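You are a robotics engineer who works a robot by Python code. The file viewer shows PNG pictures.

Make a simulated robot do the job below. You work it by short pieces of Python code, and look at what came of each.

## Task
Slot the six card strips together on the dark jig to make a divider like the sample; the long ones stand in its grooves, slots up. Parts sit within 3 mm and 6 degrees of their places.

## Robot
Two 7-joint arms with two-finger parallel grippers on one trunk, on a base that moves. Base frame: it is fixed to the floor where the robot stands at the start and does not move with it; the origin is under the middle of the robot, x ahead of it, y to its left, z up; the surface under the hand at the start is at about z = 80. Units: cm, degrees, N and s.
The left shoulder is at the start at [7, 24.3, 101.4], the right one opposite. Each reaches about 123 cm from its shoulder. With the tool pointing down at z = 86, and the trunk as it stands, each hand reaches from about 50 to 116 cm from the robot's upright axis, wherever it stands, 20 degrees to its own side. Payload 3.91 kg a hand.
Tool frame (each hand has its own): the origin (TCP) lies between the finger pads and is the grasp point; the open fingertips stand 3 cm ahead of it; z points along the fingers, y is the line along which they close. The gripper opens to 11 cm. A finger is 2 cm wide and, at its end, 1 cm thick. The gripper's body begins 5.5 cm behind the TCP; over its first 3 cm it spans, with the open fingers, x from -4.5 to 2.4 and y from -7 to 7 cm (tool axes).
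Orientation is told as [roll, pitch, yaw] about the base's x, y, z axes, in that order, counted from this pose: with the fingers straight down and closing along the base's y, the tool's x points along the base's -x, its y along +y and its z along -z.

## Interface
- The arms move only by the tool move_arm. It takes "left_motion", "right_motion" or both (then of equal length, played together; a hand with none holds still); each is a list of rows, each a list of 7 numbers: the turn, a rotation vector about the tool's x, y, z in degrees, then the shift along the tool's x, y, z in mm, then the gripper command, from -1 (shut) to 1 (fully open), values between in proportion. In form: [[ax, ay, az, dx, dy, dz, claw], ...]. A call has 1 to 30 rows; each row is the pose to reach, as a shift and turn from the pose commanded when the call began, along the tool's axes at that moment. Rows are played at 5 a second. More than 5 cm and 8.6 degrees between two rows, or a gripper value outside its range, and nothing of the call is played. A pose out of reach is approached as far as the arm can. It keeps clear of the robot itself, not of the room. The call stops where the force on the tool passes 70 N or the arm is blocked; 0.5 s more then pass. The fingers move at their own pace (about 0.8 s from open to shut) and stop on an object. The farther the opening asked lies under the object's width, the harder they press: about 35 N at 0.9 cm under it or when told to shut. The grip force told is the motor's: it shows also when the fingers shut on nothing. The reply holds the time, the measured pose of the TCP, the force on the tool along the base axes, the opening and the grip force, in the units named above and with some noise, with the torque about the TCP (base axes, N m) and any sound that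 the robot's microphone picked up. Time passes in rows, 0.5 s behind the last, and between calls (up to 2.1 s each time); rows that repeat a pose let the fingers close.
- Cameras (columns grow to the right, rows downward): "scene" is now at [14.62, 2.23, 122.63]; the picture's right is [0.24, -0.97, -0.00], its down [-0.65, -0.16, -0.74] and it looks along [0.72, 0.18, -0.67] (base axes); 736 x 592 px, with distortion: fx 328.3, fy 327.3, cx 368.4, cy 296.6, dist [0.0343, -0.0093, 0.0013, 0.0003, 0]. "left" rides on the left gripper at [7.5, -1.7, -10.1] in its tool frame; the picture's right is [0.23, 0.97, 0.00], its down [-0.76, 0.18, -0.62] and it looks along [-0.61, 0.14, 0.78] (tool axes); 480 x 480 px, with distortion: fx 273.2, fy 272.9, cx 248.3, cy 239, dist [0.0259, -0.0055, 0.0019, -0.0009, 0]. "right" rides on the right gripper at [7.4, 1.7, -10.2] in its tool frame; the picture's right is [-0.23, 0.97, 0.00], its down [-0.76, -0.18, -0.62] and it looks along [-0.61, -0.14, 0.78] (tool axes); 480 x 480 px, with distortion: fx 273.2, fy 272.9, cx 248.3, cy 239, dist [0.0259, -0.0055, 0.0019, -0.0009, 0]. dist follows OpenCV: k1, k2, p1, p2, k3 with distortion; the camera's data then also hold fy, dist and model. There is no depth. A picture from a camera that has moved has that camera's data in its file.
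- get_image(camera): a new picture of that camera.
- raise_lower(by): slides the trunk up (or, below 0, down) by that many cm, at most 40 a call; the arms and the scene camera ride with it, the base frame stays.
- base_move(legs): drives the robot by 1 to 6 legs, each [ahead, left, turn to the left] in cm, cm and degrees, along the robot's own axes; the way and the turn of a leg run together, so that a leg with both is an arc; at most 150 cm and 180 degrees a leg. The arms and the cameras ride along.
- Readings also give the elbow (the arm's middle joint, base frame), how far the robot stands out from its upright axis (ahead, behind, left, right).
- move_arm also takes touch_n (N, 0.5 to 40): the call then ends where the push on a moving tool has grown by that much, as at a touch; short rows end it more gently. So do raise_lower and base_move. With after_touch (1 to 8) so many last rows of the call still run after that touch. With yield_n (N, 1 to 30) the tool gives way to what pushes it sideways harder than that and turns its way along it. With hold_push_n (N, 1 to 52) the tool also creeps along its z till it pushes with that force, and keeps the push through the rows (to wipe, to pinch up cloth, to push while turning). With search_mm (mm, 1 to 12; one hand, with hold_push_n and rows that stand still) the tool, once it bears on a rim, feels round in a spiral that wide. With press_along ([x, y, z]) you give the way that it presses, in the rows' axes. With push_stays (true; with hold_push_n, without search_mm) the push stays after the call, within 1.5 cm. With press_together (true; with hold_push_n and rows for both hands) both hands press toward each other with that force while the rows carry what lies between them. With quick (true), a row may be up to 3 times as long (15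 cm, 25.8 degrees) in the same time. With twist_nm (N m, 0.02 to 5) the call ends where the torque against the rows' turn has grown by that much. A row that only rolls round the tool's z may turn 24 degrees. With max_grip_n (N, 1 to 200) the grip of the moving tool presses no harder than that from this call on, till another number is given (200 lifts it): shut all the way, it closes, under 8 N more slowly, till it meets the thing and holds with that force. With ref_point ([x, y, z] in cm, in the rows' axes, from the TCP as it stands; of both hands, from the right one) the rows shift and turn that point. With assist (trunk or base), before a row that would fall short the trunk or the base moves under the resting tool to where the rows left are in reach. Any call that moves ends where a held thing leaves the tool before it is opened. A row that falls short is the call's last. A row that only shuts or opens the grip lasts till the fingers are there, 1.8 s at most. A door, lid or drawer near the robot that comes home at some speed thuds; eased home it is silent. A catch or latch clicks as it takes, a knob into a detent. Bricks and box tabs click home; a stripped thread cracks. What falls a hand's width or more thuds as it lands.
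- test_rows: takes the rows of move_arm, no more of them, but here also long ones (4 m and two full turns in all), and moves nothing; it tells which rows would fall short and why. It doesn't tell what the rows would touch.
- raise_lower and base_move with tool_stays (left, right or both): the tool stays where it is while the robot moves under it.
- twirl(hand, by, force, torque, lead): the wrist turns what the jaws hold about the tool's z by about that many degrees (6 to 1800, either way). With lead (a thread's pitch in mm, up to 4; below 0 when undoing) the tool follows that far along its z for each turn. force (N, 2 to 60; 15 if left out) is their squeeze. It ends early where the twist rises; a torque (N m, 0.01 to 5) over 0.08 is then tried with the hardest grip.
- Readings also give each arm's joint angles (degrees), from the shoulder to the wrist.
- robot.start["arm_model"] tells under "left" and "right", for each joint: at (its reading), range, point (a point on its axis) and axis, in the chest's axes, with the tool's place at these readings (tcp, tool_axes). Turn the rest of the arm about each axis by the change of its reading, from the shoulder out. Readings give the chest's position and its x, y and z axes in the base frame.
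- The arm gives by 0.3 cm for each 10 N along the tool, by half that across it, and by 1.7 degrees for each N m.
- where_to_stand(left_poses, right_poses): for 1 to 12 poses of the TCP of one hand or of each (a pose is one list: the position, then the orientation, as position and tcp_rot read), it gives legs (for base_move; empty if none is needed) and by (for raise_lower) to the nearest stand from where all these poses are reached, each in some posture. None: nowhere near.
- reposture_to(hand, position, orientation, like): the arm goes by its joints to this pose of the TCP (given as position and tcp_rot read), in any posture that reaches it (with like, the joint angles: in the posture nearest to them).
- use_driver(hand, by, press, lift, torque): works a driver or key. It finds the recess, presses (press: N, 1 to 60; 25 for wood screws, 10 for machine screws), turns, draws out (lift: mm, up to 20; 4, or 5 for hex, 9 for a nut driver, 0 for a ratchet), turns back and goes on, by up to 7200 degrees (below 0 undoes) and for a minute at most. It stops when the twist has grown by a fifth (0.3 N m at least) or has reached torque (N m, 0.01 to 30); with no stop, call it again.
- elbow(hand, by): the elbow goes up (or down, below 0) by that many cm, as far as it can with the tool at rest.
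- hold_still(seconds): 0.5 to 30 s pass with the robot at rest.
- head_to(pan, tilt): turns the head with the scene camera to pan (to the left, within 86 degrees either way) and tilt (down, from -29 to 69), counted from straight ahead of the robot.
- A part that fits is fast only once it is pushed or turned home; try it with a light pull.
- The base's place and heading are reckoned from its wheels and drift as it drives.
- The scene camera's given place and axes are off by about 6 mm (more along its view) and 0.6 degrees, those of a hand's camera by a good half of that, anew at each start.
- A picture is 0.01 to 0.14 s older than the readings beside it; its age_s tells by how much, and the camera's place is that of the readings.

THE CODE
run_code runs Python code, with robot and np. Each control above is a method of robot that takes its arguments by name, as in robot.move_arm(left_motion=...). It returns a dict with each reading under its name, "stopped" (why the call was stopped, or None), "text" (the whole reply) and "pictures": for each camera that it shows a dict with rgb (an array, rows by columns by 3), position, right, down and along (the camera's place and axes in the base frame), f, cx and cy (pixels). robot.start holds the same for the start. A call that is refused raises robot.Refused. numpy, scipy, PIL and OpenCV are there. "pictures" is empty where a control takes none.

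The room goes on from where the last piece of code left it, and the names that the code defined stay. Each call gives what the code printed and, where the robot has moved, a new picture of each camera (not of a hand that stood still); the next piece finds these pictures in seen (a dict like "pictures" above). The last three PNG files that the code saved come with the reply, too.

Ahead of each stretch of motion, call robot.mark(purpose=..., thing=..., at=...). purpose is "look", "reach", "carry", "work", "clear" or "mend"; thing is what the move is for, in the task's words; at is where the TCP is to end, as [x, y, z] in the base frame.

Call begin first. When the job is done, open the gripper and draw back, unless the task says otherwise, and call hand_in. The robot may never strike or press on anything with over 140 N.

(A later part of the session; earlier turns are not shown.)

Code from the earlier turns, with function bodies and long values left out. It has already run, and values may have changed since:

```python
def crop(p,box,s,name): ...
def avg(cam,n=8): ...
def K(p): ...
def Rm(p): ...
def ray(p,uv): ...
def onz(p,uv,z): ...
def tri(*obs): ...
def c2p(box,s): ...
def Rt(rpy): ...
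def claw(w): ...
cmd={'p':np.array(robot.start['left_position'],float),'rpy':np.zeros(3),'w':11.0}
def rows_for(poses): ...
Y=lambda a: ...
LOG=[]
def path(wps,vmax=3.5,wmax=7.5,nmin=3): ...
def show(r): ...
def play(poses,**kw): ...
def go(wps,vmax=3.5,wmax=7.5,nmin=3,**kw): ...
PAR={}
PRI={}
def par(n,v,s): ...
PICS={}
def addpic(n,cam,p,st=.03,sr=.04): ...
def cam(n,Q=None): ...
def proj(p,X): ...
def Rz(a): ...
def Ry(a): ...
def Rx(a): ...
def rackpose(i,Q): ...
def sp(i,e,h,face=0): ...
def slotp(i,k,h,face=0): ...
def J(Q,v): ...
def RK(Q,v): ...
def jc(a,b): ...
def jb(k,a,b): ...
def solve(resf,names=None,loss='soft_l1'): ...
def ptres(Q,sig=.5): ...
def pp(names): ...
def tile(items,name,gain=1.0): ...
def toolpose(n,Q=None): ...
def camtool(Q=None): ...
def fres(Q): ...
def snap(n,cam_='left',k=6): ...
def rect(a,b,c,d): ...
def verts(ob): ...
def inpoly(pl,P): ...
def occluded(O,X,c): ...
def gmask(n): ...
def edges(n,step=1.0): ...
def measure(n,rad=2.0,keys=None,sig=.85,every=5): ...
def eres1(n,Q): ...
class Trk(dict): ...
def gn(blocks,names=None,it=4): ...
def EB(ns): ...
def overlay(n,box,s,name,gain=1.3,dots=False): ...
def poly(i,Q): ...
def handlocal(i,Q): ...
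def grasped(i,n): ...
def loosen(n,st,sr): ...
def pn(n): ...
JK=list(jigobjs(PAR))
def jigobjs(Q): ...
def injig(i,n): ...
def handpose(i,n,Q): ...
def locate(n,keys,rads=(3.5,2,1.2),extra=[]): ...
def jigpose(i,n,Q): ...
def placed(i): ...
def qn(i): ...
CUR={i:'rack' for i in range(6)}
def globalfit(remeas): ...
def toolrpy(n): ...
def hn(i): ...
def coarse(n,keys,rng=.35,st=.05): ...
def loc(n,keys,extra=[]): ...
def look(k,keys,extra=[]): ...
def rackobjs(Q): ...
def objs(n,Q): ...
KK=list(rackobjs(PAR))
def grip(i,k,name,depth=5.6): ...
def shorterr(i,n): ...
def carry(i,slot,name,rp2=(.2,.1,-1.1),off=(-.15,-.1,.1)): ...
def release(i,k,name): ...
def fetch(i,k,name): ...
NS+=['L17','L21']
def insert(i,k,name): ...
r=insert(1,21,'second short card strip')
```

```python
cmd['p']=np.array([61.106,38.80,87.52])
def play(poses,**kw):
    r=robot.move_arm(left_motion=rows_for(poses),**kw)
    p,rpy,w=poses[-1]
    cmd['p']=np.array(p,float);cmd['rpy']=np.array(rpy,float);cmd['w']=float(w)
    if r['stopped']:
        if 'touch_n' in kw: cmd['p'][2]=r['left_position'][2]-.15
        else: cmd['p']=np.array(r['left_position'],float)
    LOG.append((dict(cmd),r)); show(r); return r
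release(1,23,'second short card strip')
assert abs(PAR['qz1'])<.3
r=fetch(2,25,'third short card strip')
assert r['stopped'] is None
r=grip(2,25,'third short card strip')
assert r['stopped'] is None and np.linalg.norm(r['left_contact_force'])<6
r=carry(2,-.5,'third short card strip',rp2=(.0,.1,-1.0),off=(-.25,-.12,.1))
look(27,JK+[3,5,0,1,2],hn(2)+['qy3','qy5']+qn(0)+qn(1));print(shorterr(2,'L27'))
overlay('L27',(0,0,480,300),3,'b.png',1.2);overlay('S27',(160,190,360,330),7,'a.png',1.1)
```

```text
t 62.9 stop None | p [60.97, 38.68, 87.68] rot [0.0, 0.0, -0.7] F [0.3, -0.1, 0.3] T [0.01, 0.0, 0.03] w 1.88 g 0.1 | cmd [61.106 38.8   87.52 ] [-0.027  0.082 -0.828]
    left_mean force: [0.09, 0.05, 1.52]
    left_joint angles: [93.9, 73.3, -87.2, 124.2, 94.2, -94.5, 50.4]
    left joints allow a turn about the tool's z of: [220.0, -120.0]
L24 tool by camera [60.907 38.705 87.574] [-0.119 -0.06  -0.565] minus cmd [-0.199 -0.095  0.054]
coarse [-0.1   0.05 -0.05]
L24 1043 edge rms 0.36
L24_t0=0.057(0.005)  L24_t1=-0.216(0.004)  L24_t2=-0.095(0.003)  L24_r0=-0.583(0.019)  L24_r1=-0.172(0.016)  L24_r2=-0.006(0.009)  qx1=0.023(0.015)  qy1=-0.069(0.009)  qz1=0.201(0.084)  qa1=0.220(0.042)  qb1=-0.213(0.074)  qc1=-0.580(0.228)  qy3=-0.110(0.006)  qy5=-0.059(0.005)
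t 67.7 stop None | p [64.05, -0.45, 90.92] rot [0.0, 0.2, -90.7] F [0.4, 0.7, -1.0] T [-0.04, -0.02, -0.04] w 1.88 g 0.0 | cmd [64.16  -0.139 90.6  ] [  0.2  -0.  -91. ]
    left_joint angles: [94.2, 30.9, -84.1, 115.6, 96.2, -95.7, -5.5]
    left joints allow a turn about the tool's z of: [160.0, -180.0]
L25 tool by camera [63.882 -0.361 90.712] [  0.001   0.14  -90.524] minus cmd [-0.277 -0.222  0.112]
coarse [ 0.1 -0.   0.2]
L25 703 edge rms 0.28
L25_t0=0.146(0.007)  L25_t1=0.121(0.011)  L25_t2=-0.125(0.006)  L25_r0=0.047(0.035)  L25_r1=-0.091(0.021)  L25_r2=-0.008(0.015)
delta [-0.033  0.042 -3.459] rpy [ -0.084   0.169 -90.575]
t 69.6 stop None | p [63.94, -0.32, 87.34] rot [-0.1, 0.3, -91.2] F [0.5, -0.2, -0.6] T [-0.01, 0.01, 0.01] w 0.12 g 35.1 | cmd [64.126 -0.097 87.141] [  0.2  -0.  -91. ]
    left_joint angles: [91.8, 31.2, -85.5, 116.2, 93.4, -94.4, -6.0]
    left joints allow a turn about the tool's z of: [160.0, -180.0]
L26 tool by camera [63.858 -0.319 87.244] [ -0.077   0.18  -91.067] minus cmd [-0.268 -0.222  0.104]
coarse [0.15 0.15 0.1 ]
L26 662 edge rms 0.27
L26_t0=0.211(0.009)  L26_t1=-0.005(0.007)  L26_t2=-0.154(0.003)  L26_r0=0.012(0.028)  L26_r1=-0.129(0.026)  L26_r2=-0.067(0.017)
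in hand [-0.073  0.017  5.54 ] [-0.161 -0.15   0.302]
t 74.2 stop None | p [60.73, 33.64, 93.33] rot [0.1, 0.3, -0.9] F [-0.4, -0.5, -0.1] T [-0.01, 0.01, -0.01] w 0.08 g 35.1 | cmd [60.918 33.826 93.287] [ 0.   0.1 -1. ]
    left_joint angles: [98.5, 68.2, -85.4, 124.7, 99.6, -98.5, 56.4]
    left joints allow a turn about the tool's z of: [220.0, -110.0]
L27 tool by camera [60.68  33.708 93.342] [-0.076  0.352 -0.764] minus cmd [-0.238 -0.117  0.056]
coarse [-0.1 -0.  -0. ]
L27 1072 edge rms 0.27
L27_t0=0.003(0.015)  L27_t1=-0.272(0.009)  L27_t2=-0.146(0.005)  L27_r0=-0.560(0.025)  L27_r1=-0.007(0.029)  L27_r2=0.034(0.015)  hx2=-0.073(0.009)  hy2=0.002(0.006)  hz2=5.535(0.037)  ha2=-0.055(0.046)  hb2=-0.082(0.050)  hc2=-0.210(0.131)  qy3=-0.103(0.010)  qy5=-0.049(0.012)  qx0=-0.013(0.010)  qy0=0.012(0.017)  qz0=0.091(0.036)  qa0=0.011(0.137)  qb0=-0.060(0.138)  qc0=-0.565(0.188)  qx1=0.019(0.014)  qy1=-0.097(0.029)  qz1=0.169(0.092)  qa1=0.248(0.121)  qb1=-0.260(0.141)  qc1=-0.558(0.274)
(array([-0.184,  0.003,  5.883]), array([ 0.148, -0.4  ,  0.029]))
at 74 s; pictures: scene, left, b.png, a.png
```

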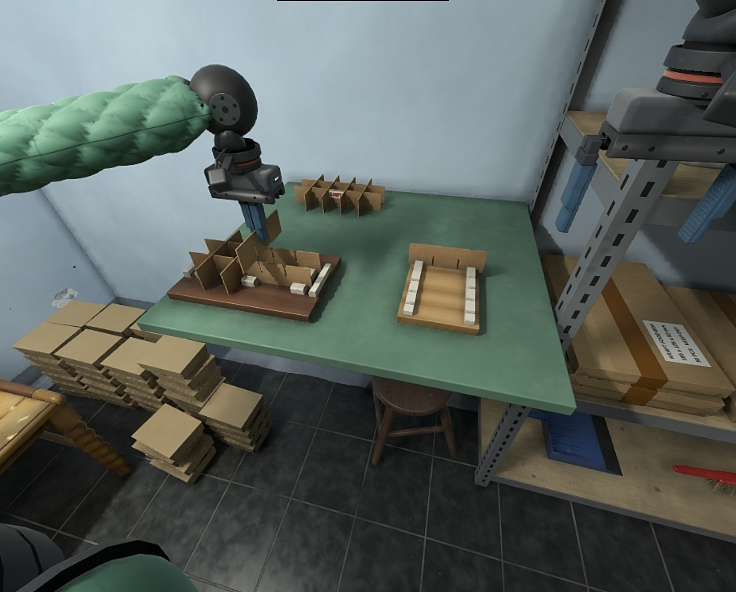

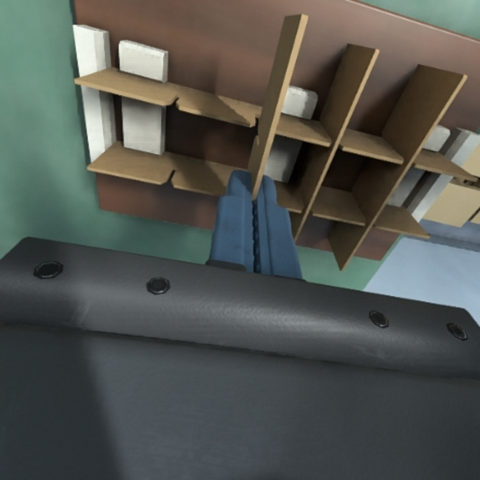

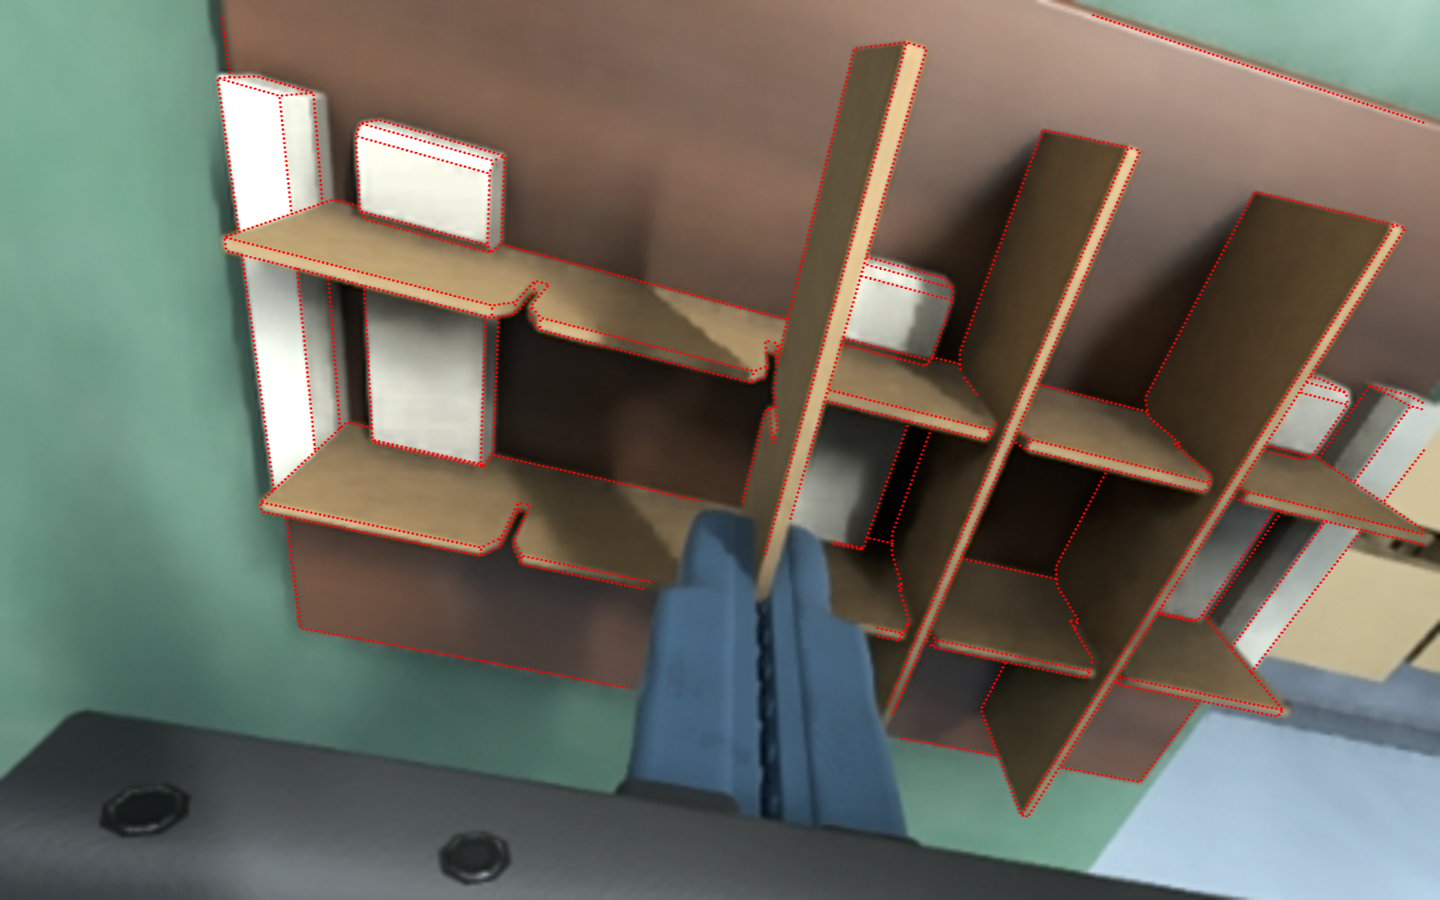

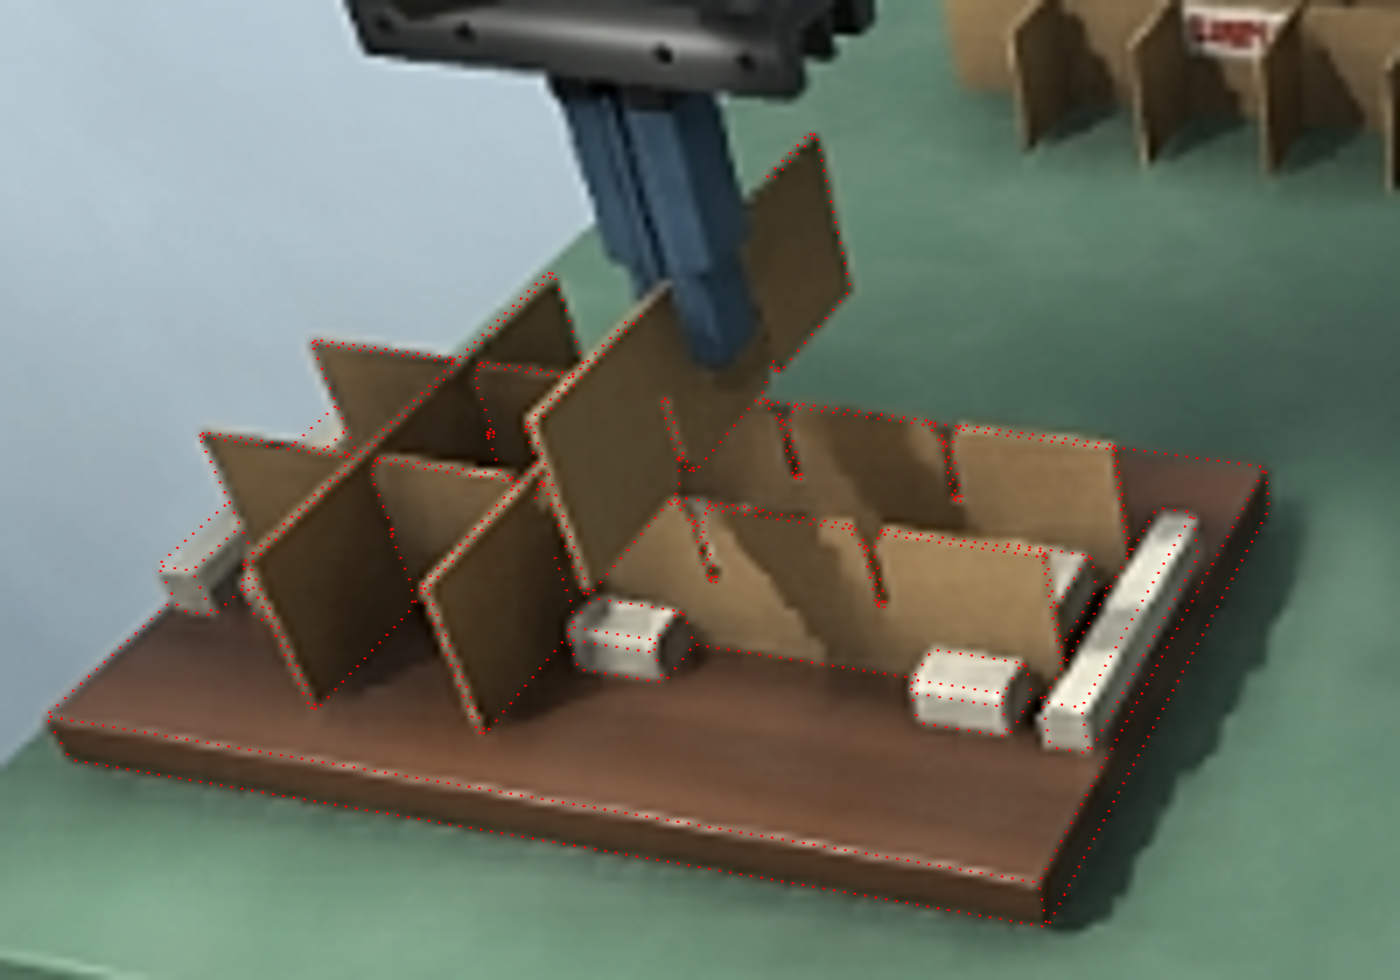

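```python
JK=[k for k in JK if not k.startswith('je')]
for i in (0,1): PRI[f'qc{i}']=(0,.05);PAR[f'qc{i}']=0;PAR[f'qz{i}']=0
def placed(i):
    for k,s in zip('xyzabc',(.1,.2,.2,1,1.5,.1)): par(f'q{k}{i}',0,s)
locate('L27',JK+[3,5,0,1,2],rads=(2,1.5,1.2),extra=hn(2)+['qy3','qy5','qb3','qb5']+qn(0)+qn(1));print(shorterr(2,'L27'))
r=insert(2,27,'third short card strip')
```

```text
L27 973 edge rms 0.21
L27_t0=0.004(0.015)  L27_t1=-0.121(0.019)  L27_t2=-0.061(0.007)  L27_r0=-0.149(0.045)  L27_r1=-0.044(0.031)  L27_r2=0.059(0.017)  hx2=-0.072(0.009)  hy2=0.003(0.006)  hz2=5.536(0.037)  ha2=-0.064(0.046)  hb2=-0.083(0.050)  hc2=-0.221(0.131)  qy3=-0.063(0.010)  qy5=-0.064(0.013)  qb3=-0.256(0.078)  qb5=0.578(0.065)  qx0=0.005(0.006)  qy0=-0.007(0.014)  qz0=0.071(0.029)  qa0=0.060(0.068)  qb0=-0.019(0.123)  qc0=-0.014(0.049)  qx1=0.034(0.008)  qy1=-0.096(0.051)  qz1=0.117(0.166)  qa1=0.263(0.062)  qb1=-0.143(0.204)  qc1=-0.004(0.049)
(array([-0.126, -0.004,  5.853]), array([ 0.043, -0.014, -0.022]))
err [-0.126 -0.004  5.853] [ 0.043 -0.014 -0.022]
t 76.2 stop None | p [60.81, 33.77, 90.42] rot [0.1, -0.1, -0.9] F [0.1, 0.1, -0.5] T [0.04, 0.01, 0.0] w 0.08 g 34.9 | cmd [61.044 33.828 90.284] [-0.026 -0.072 -0.987]
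    left_joint angles: [96.1, 68.7, -86.2, 125.4, 96.8, -96.3, 56.3]
    left joints allow a turn about the tool's z of: [220.0, -110.0]
L28 tool by camera [60.637 33.571 90.406] [ 0.029 -0.117 -0.878] minus cmd [-0.407 -0.257  0.122]
coarse [ 0.05  0.15 -0.05]
L28 1074 edge rms 0.22
L28_t0=0.158(0.006)  L28_t1=0.018(0.005)  L28_t2=0.031(0.003)  L28_r0=-0.099(0.017)  L28_r1=-0.059(0.016)  L28_r2=-0.086(0.010)
err [-0.004  0.038  2.924] [ 0.038 -0.458 -0.034]
t 78.3 stop None | p [60.79, 33.73, 87.68] rot [0.1, 0.0, -0.9] F [-0.9, 1.7, 0.8] T [0.05, 0.08, -0.02] w 0.08 g 34.4 | cmd [61.046 33.805 87.26 ] [-0.026 -0.072 -0.987]
    left_joint angles: [93.7, 68.8, -87.0, 125.8, 94.4, -94.3, 56.3]
    left joints allow a turn about the tool's z of: [220.0, -110.0]
L29 tool by camera [60.738 33.58  87.484] [ 0.059 -0.018 -0.849] minus cmd [-0.308 -0.225  0.224]
coarse [-0.    0.05 -0.  ]
L29 1050 edge rms 0.33
L29_t0=0.095(0.005)  L29_t1=-0.015(0.004)  L29_t2=-0.028(0.002)  L29_r0=-0.173(0.018)  L29_r1=-0.128(0.016)  L29_r2=-0.054(0.009)
err (array([ 0.064, -0.036,  0.038]), array([ 0.051, -0.438, -0.072]))
at 78 s; pictures: scene, left, b.png, a.png
```

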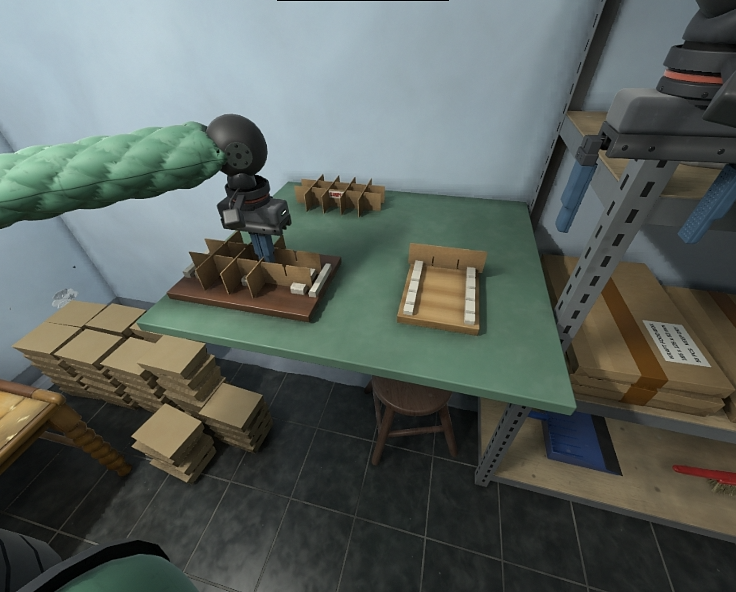

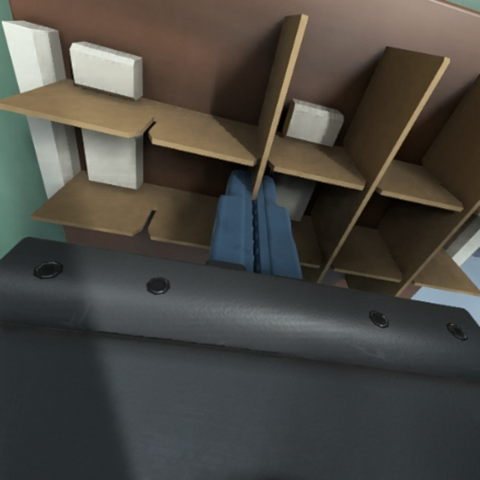

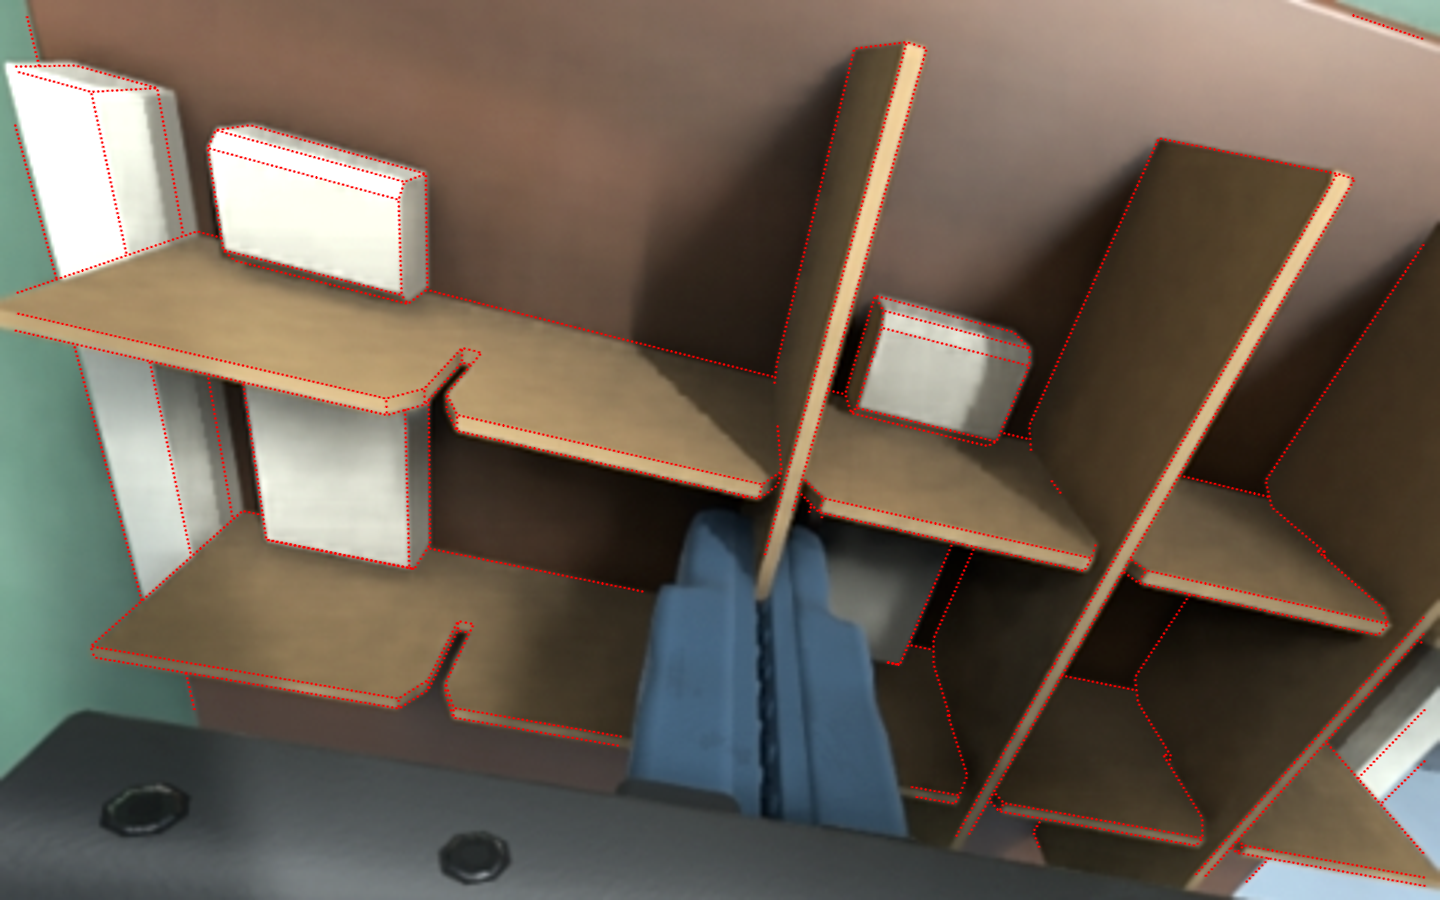

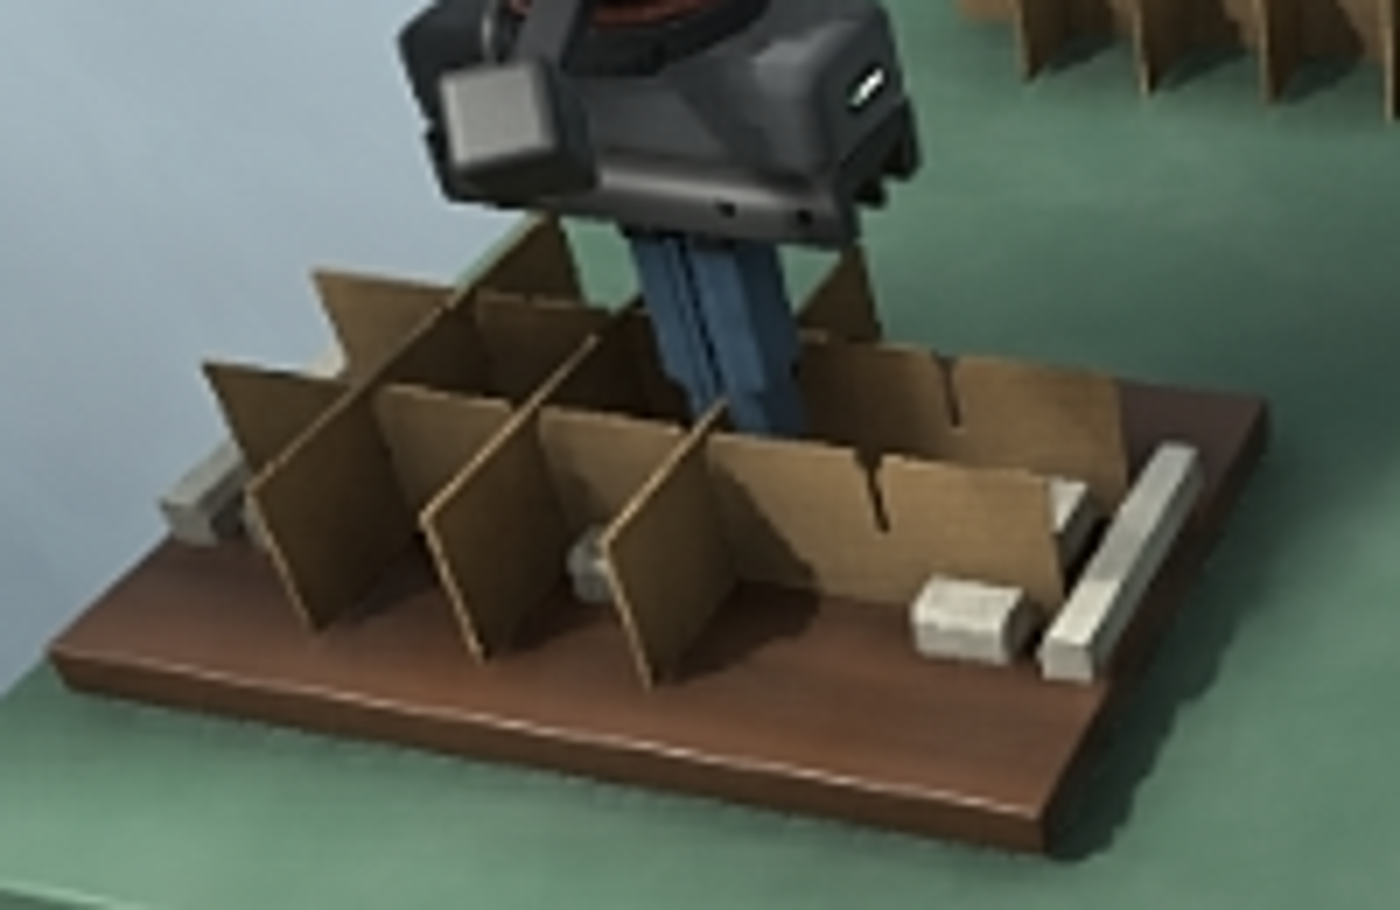

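```python
release(2,29,'third short card strip')
assert abs(PAR['qz2'])<.3
r=fetch(4,31,'fourth short card strip')
assert r['stopped'] is None
r=grip(4,31,'fourth short card strip')
assert r['stopped'] is None and np.linalg.norm(r['left_contact_force'])<6
r=carry(4,-1.5,'fourth short card strip',rp2=(.0,.1,-1.0),off=(-.3,-.12,.1))
look(33,JK+[3,5,0,1,2,4],hn(4)+['qy3','qy5','qb3','qb5']+qn(0)+qn(1)+qn(2));print(shorterr(4,'L33'))
overlay('L33',(0,0,480,300),3,'b.png',1.2);overlay('S33',(160,190,360,330),7,'a.png',1.1)
```

```text
t 78.9 stop None | p [60.87, 33.6, 87.51] rot [0.0, 0.1, -0.9] F [0.3, -0.4, -0.1] T [0.01, -0.01, 0.03] w 1.9 g 0.0 | cmd [61.046 33.805 87.26 ] [-0.026 -0.072 -0.987]
    left_mean force: [0.38, 0.29, 0.64]
    left_joint angles: [93.6, 68.8, -87.0, 125.7, 94.4, -94.3, 56.3]
    left joints allow a turn about the tool's z of: [220.0, -110.0]
L30 tool by camera [60.791 33.501 87.331] [-0.055  0.136 -0.846] minus cmd [-0.255 -0.304  0.071]
coarse [-0.05  0.15  0.1 ]
L30 1087 edge rms 0.32
L30_t0=0.179(0.005)  L30_t1=0.005(0.004)  L30_t2=-0.065(0.003)  L30_r0=-0.168(0.018)  L30_r1=-0.093(0.016)  L30_r2=-0.024(0.009)  qx2=0.064(0.007)  qy2=-0.083(0.008)  qz2=0.183(0.077)  qa2=0.046(0.031)  qb2=-0.134(0.071)  qc2=-0.021(0.088)  qy3=-0.068(0.005)  qy5=-0.039(0.006)
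t 83.6 stop None | p [70.9, -0.36, 90.77] rot [0.1, 0.0, -90.7] F [0.5, 0.0, -0.4] T [-0.01, -0.04, 0.05] w 1.9 g 0.1 | cmd [70.94  -0.234 90.6  ] [  0.2   0.  -91. ]
    left_joint angles: [94.4, 29.4, -85.1, 106.9, 95.1, -95.3, -12.8]
    left joints allow a turn about the tool's z of: [150.0, -210.0]
L31 tool by camera [70.781 -0.304 90.751] [  0.066  -0.144 -90.618] minus cmd [-0.159 -0.07   0.151]
coarse [ 0.1 -0.   0.1]
L31 567 edge rms 0.27
L31_t0=0.134(0.010)  L31_t1=0.116(0.013)  L31_t2=-0.071(0.007)  L31_r0=0.101(0.038)  L31_r1=-0.031(0.028)  L31_r2=-0.105(0.020)
delta [-0.149 -0.09  -3.445] rpy [ -0.044  -0.066 -90.554]
t 85.4 stop None | p [70.57, -0.43, 87.36] rot [0.0, 0.0, -91.2] F [-0.6, 0.1, -0.1] T [0.01, -0.02, -0.01] w 0.09 g 35.3 | cmd [70.791 -0.324 87.155] [  0.2   0.  -91. ]
    left_joint angles: [92.1, 29.5, -86.1, 107.6, 92.7, -93.9, -13.0]
    left joints allow a turn about the tool's z of: [150.0, -180.0]
L32 tool by camera [70.694 -0.513 87.357] [  0.027  -0.121 -91.078] minus cmd [-0.097 -0.189  0.202]
coarse [0.1  0.1  0.05]
L32 523 edge rms 0.27
L32_t0=0.153(0.010)  L32_t1=-0.039(0.010)  L32_t2=-0.126(0.006)  L32_r0=0.010(0.037)  L32_r1=0.005(0.032)  L32_r2=-0.199(0.021)
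in hand [ 0.051 -0.022  5.61 ] [0.138 0.113 0.119]
t 90.1 stop None | p [60.8, 28.88, 93.58] rot [-0.2, 0.3, -1.1] F [0.7, 0.5, -0.7] T [0.0, 0.01, 0.0] w 0.09 g 35.4 | cmd [61.016 28.861 93.356] [ 0.   0.1 -1. ]
    left_joint angles: [99.1, 63.4, -86.1, 125.2, 100.3, -97.3, 61.7]
    left joints allow a turn about the tool's z of: [230.0, -110.0]
L33 tool by camera [60.774 28.676 93.514] [-0.218  0.306 -0.97 ] minus cmd [-0.242 -0.184  0.158]
coarse [-0.    0.1  -0.05]
L33 971 edge rms 0.22
L33_t0=0.108(0.017)  L33_t1=-0.009(0.019)  L33_t2=0.006(0.009)  L33_r0=-0.071(0.046)  L33_r1=-0.126(0.036)  L33_r2=-0.058(0.020)  hx4=0.068(0.009)  hy4=0.010(0.006)  hz4=5.588(0.037)  ha4=-0.020(0.046)  hb4=-0.112(0.050)  hc4=0.046(0.131)  qy3=-0.083(0.013)  qy5=-0.078(0.012)  qb3=0.291(0.087)  qb5=0.880(0.071)  qx0=0.030(0.022)  qy0=-0.026(0.030)  qz0=0.064(0.045)  qa0=-0.015(0.144)  qb0=0.276(0.285)  qc0=-0.004(0.049)  qx1=0.035(0.006)  qy1=-0.122(0.014)  qz1=0.095(0.029)  qa1=0.196(0.066)  qb1=0.105(0.117)  qc1=-0.011(0.048)  qx2=0.073(0.010)  qy2=-0.105(0.050)  qz2=0.086(0.168)  qa2=0.048(0.069)  qb2=-0.094(0.200)  qc2=-0.006(0.095)
(array([-0.002,  0.035,  5.979]), array([-0.221,  0.252, -0.143]))
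at 90 s; pictures: scene, left, b.png, a.png
```

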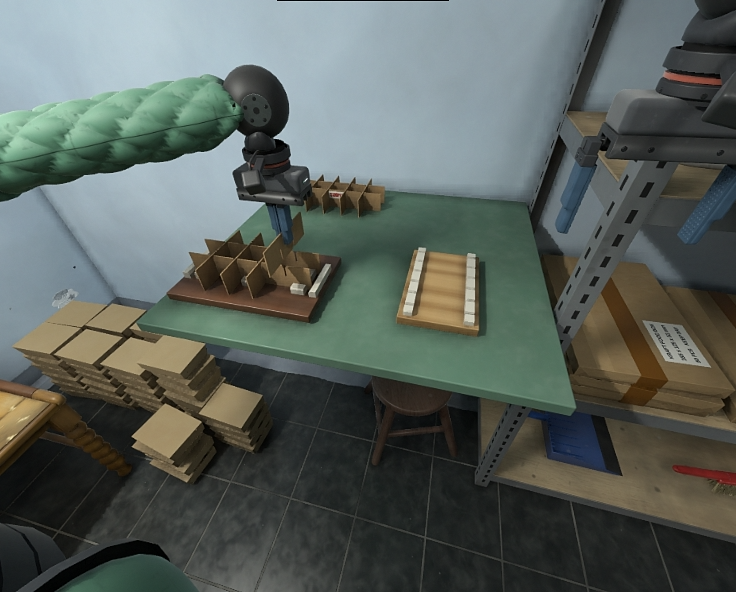

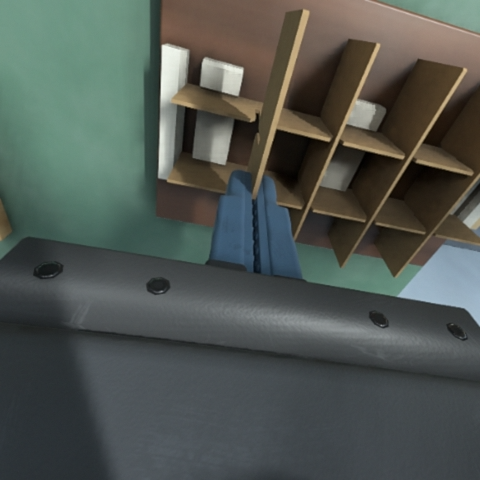

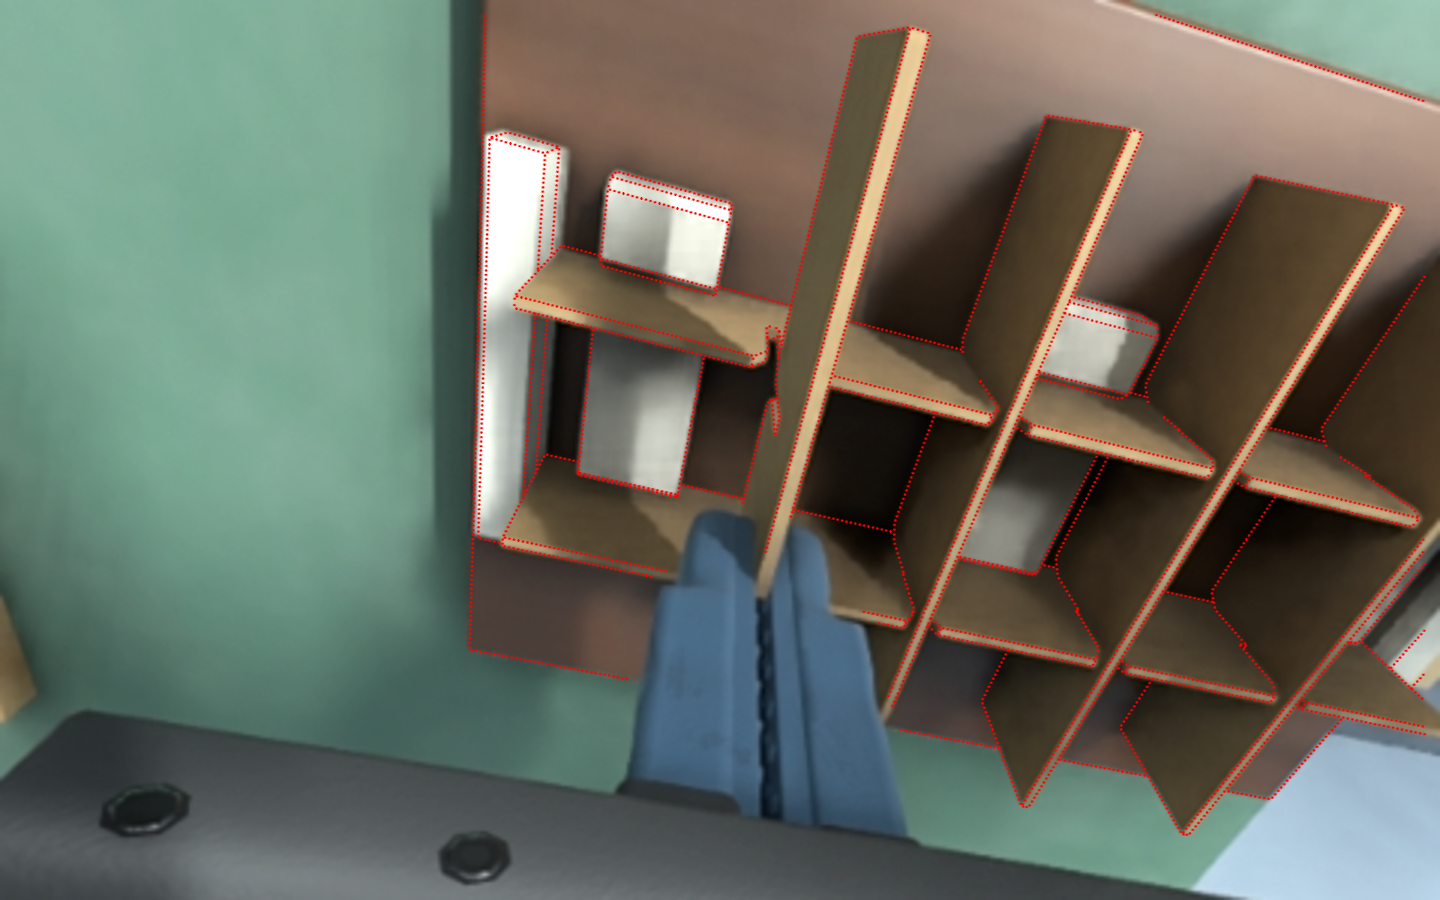

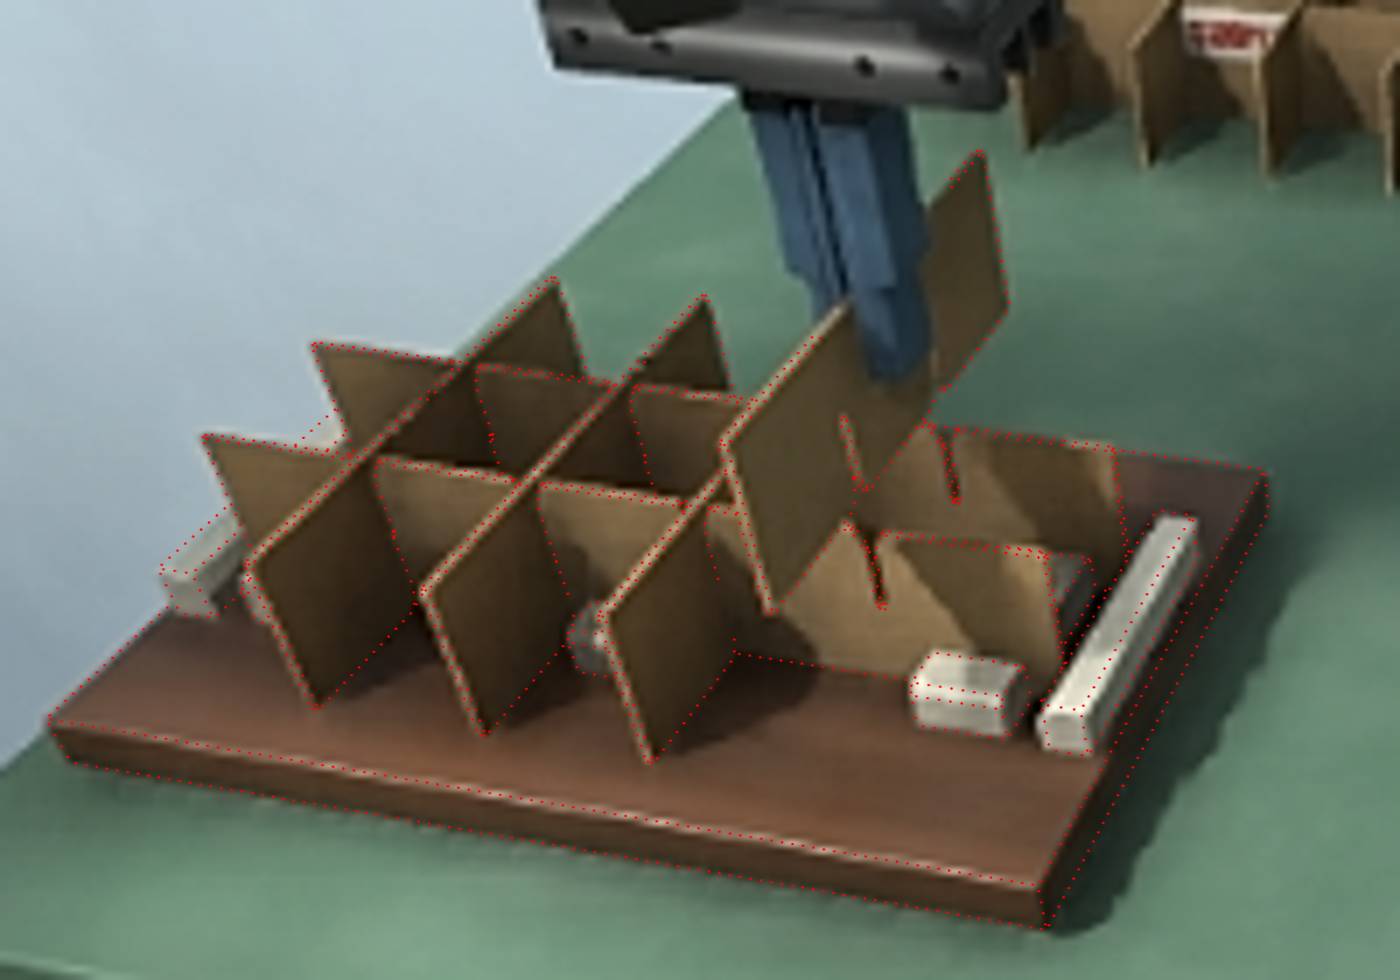

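```python
r=insert(4,33,'fourth short card strip')
```

```text
err [-0.002  0.035  5.979] [-0.221  0.252 -0.143]
t 92.0 stop None | p [60.83, 28.61, 90.52] rot [-0.1, -0.1, -1.0] F [0.7, 0.0, -0.5] T [0.01, -0.01, 0.02] w 0.09 g 35.0 | cmd [61.017 28.826 90.227] [ 0.133 -0.231 -0.914]
    left_joint angles: [96.7, 63.8, -87.0, 126.2, 97.3, -95.3, 61.8]
    left joints allow a turn about the tool's z of: [230.0, -110.0]
L34 tool by camera [60.684 28.734 90.451] [-0.143 -0.041 -0.927] minus cmd [-0.333 -0.092  0.224]
coarse [ 0.05 -0.05 -0.  ]
L34 937 edge rms 0.19
L34_t0=-0.024(0.006)  L34_t1=0.005(0.005)  L34_t2=-0.021(0.004)  L34_r0=-0.134(0.019)  L34_r1=-0.127(0.018)  L34_r2=-0.016(0.012)
err [-0.018 -0.025  2.954] [-0.106 -0.151 -0.134]
t 94.0 stop None | p [60.81, 28.75, 87.5] rot [-0.1, -0.1, -1.0] F [-0.1, -0.2, 1.5] T [-0.02, 0.09, 0.0] w 0.09 g 34.9 | cmd [61.03  28.841 87.172] [ 0.133 -0.231 -0.914]
    left_joint angles: [94.3, 64.1, -87.8, 126.7, 94.7, -93.4, 61.7]
    left joints allow a turn about the tool's z of: [230.0, -110.0]
L35 tool by camera [60.617 28.722 87.474] [-0.173  0.006 -0.981] minus cmd [-0.413 -0.119  0.302]
coarse [ 0.1  -0.    0.05]
L35 816 edge rms 0.31
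L35_t0=-0.046(0.006)  L35_t1=0.160(0.005)  L35_t2=0.053(0.004)  L35_r0=0.238(0.022)  L35_r1=0.154(0.022)  L35_r2=0.008(0.013)
err (array([-0.04 ,  0.035, -0.033]), array([ 0.008,  0.312, -0.033]))
at 94 s; pictures: scene, left, b.png, a.png
```

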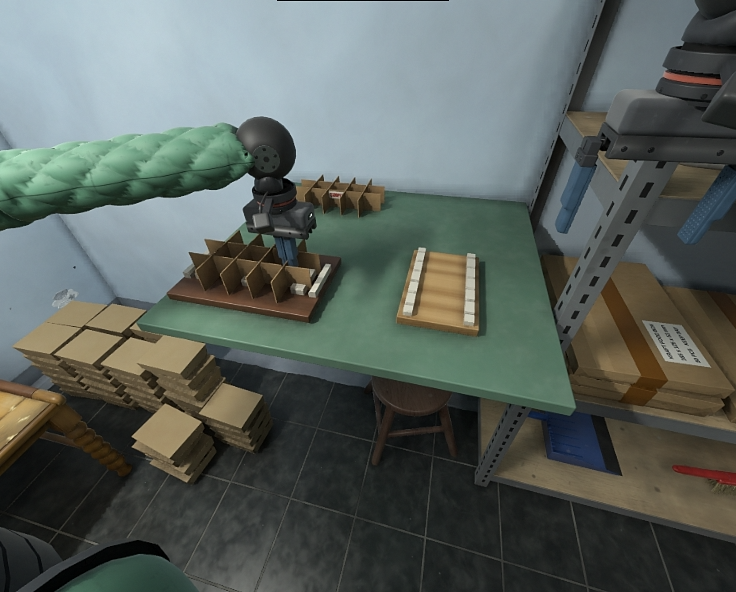

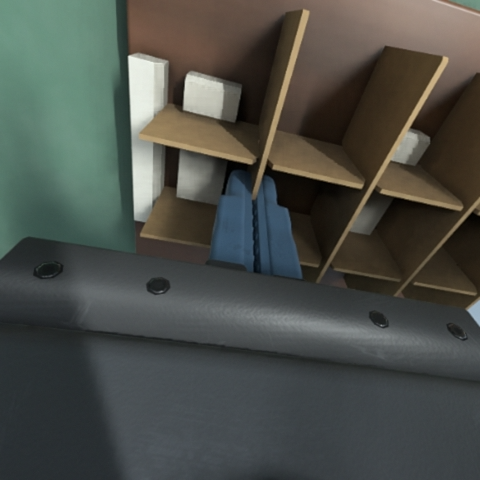

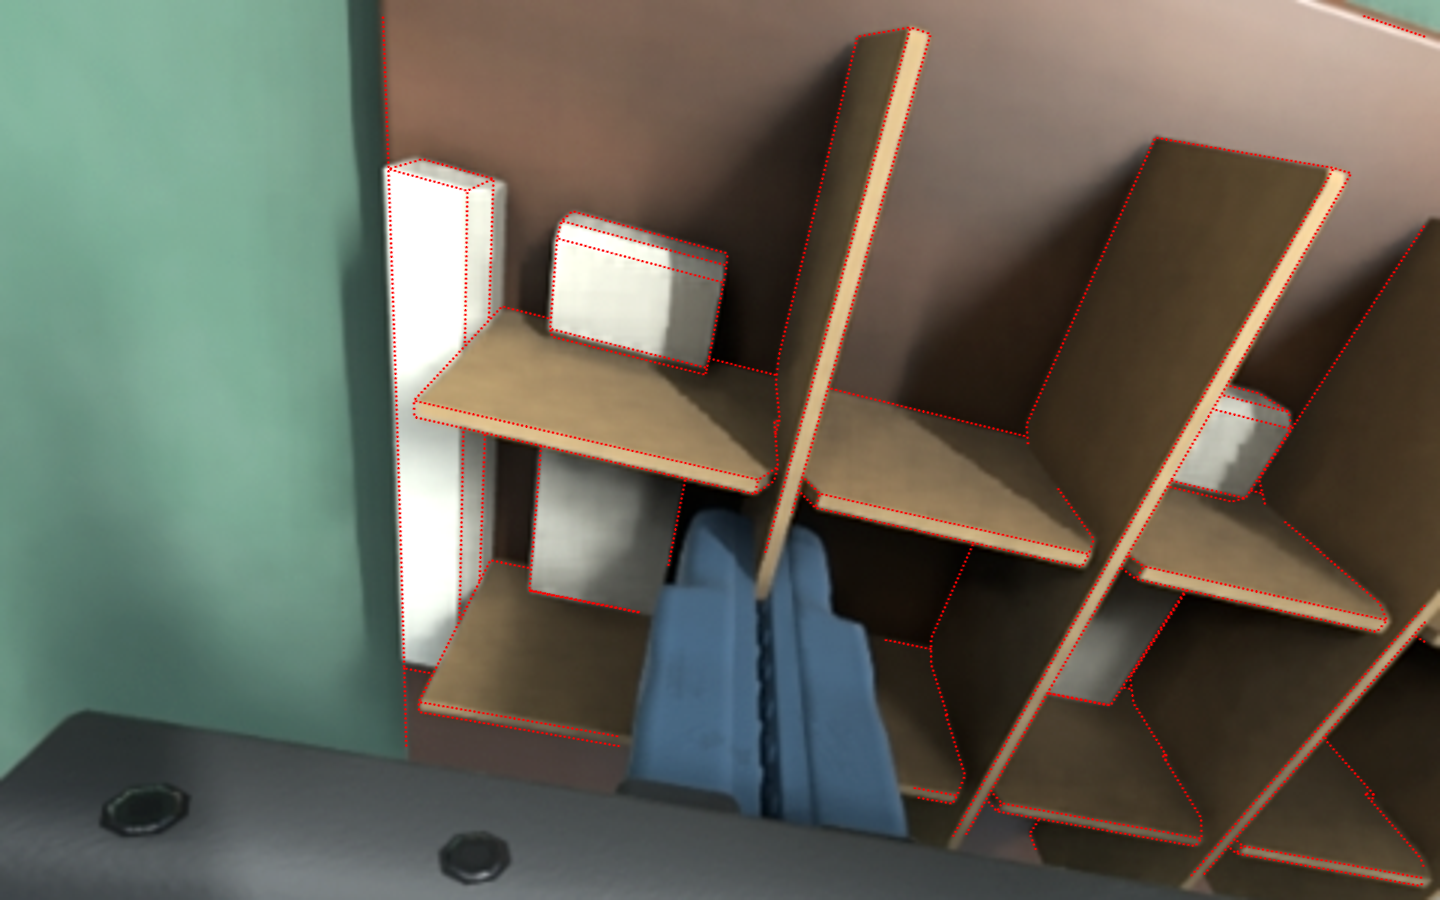

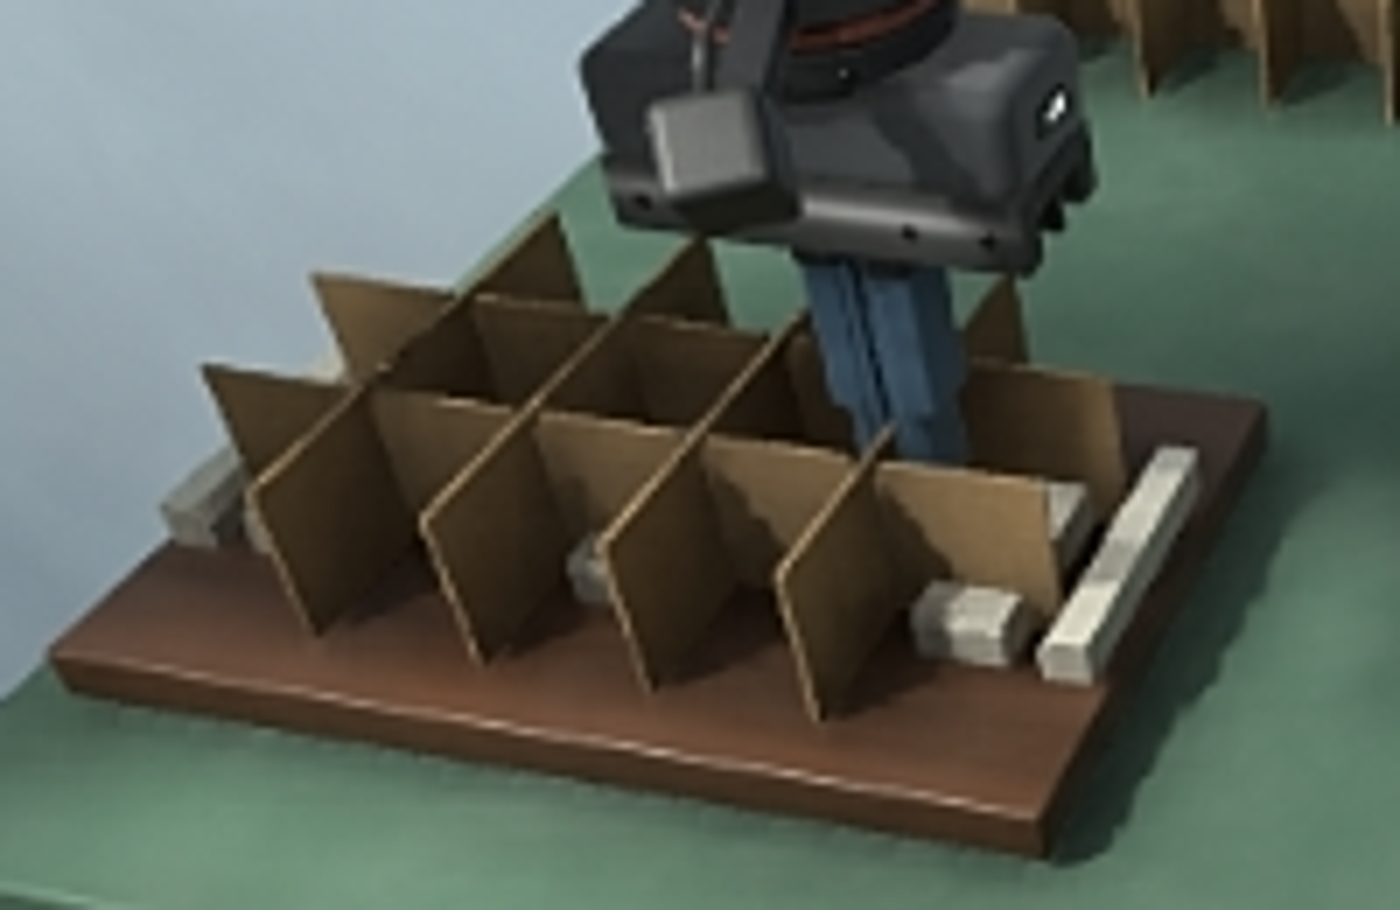

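```python
p=cmd['p'].copy();rp=cmd['rpy'].copy()
robot.mark(purpose='clear',thing='fourth short card strip',at=[58.5,31.5,102.5])
ps=[(p,rp,1.9)];cmd['w']=1.9
ps+=path([(p+[0,0,2.2],rp,1.9),(p+[0,0,5.5],rp,1.9),(np.array([58.7,31.6,102.4]),[0,0,0],11)],vmax=2.5)
r=play(ps)
placed(4);CUR[4]='jig'
look(36,JK+list(range(6)))
allq=sum([qn(i) for i in range(6)],[])
for i in (0,1,2,4): PRI[f'qc{i}']=(0,1.0);PRI[f'qz{i}']=(0,.5)
loosen('S36',.3,.3)
for rad in (1.5,1.2):
    for n in ('L36','S36'): measure(n,rad=rad,keys=JK+list(range(6)),every=3)
    gn(EB(['L36','S36']),pn('L36')+pn('S36')+allq)
for i in range(6): pp(qn(i))
print([float((eres1(n,PAR).std()*.35).round(2)) for n in ('L36','S36')]);pp(pn('L36'))
overlay('L36',(60,0,480,280),3,'b.png',1.2);crop(PICS['S36'][1],(155,165,400,330),6,'a.png')
```

```text
t 96.8 stop None | p [58.42, 31.5, 102.61] rot [-0.2, -0.2, -0.2] F [0.7, -0.5, 0.1] T [0.0, 0.01, 0.02] w 11.0 g 0.1 | cmd [ 58.7  31.6 102.4] [ 0. -0. -0.]
    left_joint angles: [105.1, 65.8, -81.4, 124.7, 107.7, -104.1, 61.3]
    left joints allow a turn about the tool's z of: [230.0, -110.0]
L36 tool by camera [ 58.238  31.586 102.579] [-0.148 -0.181 -0.212] minus cmd [-0.462 -0.014  0.179]
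coarse [ 0.15 -0.1  -0.2 ]
L36 803 edge rms 0.3
L36_t0=-0.118(0.019)  L36_t1=0.033(0.021)  L36_t2=0.141(0.011)  L36_r0=0.062(0.041)  L36_r1=-0.011(0.033)  L36_r2=-0.084(0.020)
qx0=0.110(0.027)  qy0=0.002(0.032)  qz0=0.002(0.073)  qa0=0.048(0.200)  qb0=-0.004(0.206)  qc0=0.434(0.377)
qx1=0.233(0.032)  qy1=-0.052(0.066)  qz1=-0.371(0.058)  qa1=-0.216(0.189)  qb1=1.746(0.836)  qc1=-0.670(0.489)
qx2=0.137(0.043)  qy2=-0.015(0.094)  qz2=-0.402(0.049)  qa2=0.018(0.119)  qb2=0.090(1.099)  qc2=0.167(0.481)
qx3=0.028(0.014)  qy3=-0.052(0.019)  qz3=0.125(0.035)  qa3=-0.155(0.063)  qb3=0.505(0.140)  qc3=-0.084(0.134)
qx4=-0.014(0.073)  qy4=-0.024(0.012)  qz4=0.065(0.115)  qa4=-0.032(0.077)  qb4=-0.557(0.150)  qc4=-0.239(0.881)
qx5=-0.002(0.010)  qy5=-0.155(0.027)  qz5=0.359(0.031)  qa5=-0.133(0.046)  qb5=0.230(0.109)  qc5=-0.167(0.131)
[0.21, 0.35]
L36_t0=-0.114(0.030)  L36_t1=0.163(0.031)  L36_t2=0.188(0.015)  L36_r0=0.257(0.055)  L36_r1=-0.064(0.047)  L36_r2=-0.031(0.027)
at 97 s; pictures: scene, left, b.png, a.png
```

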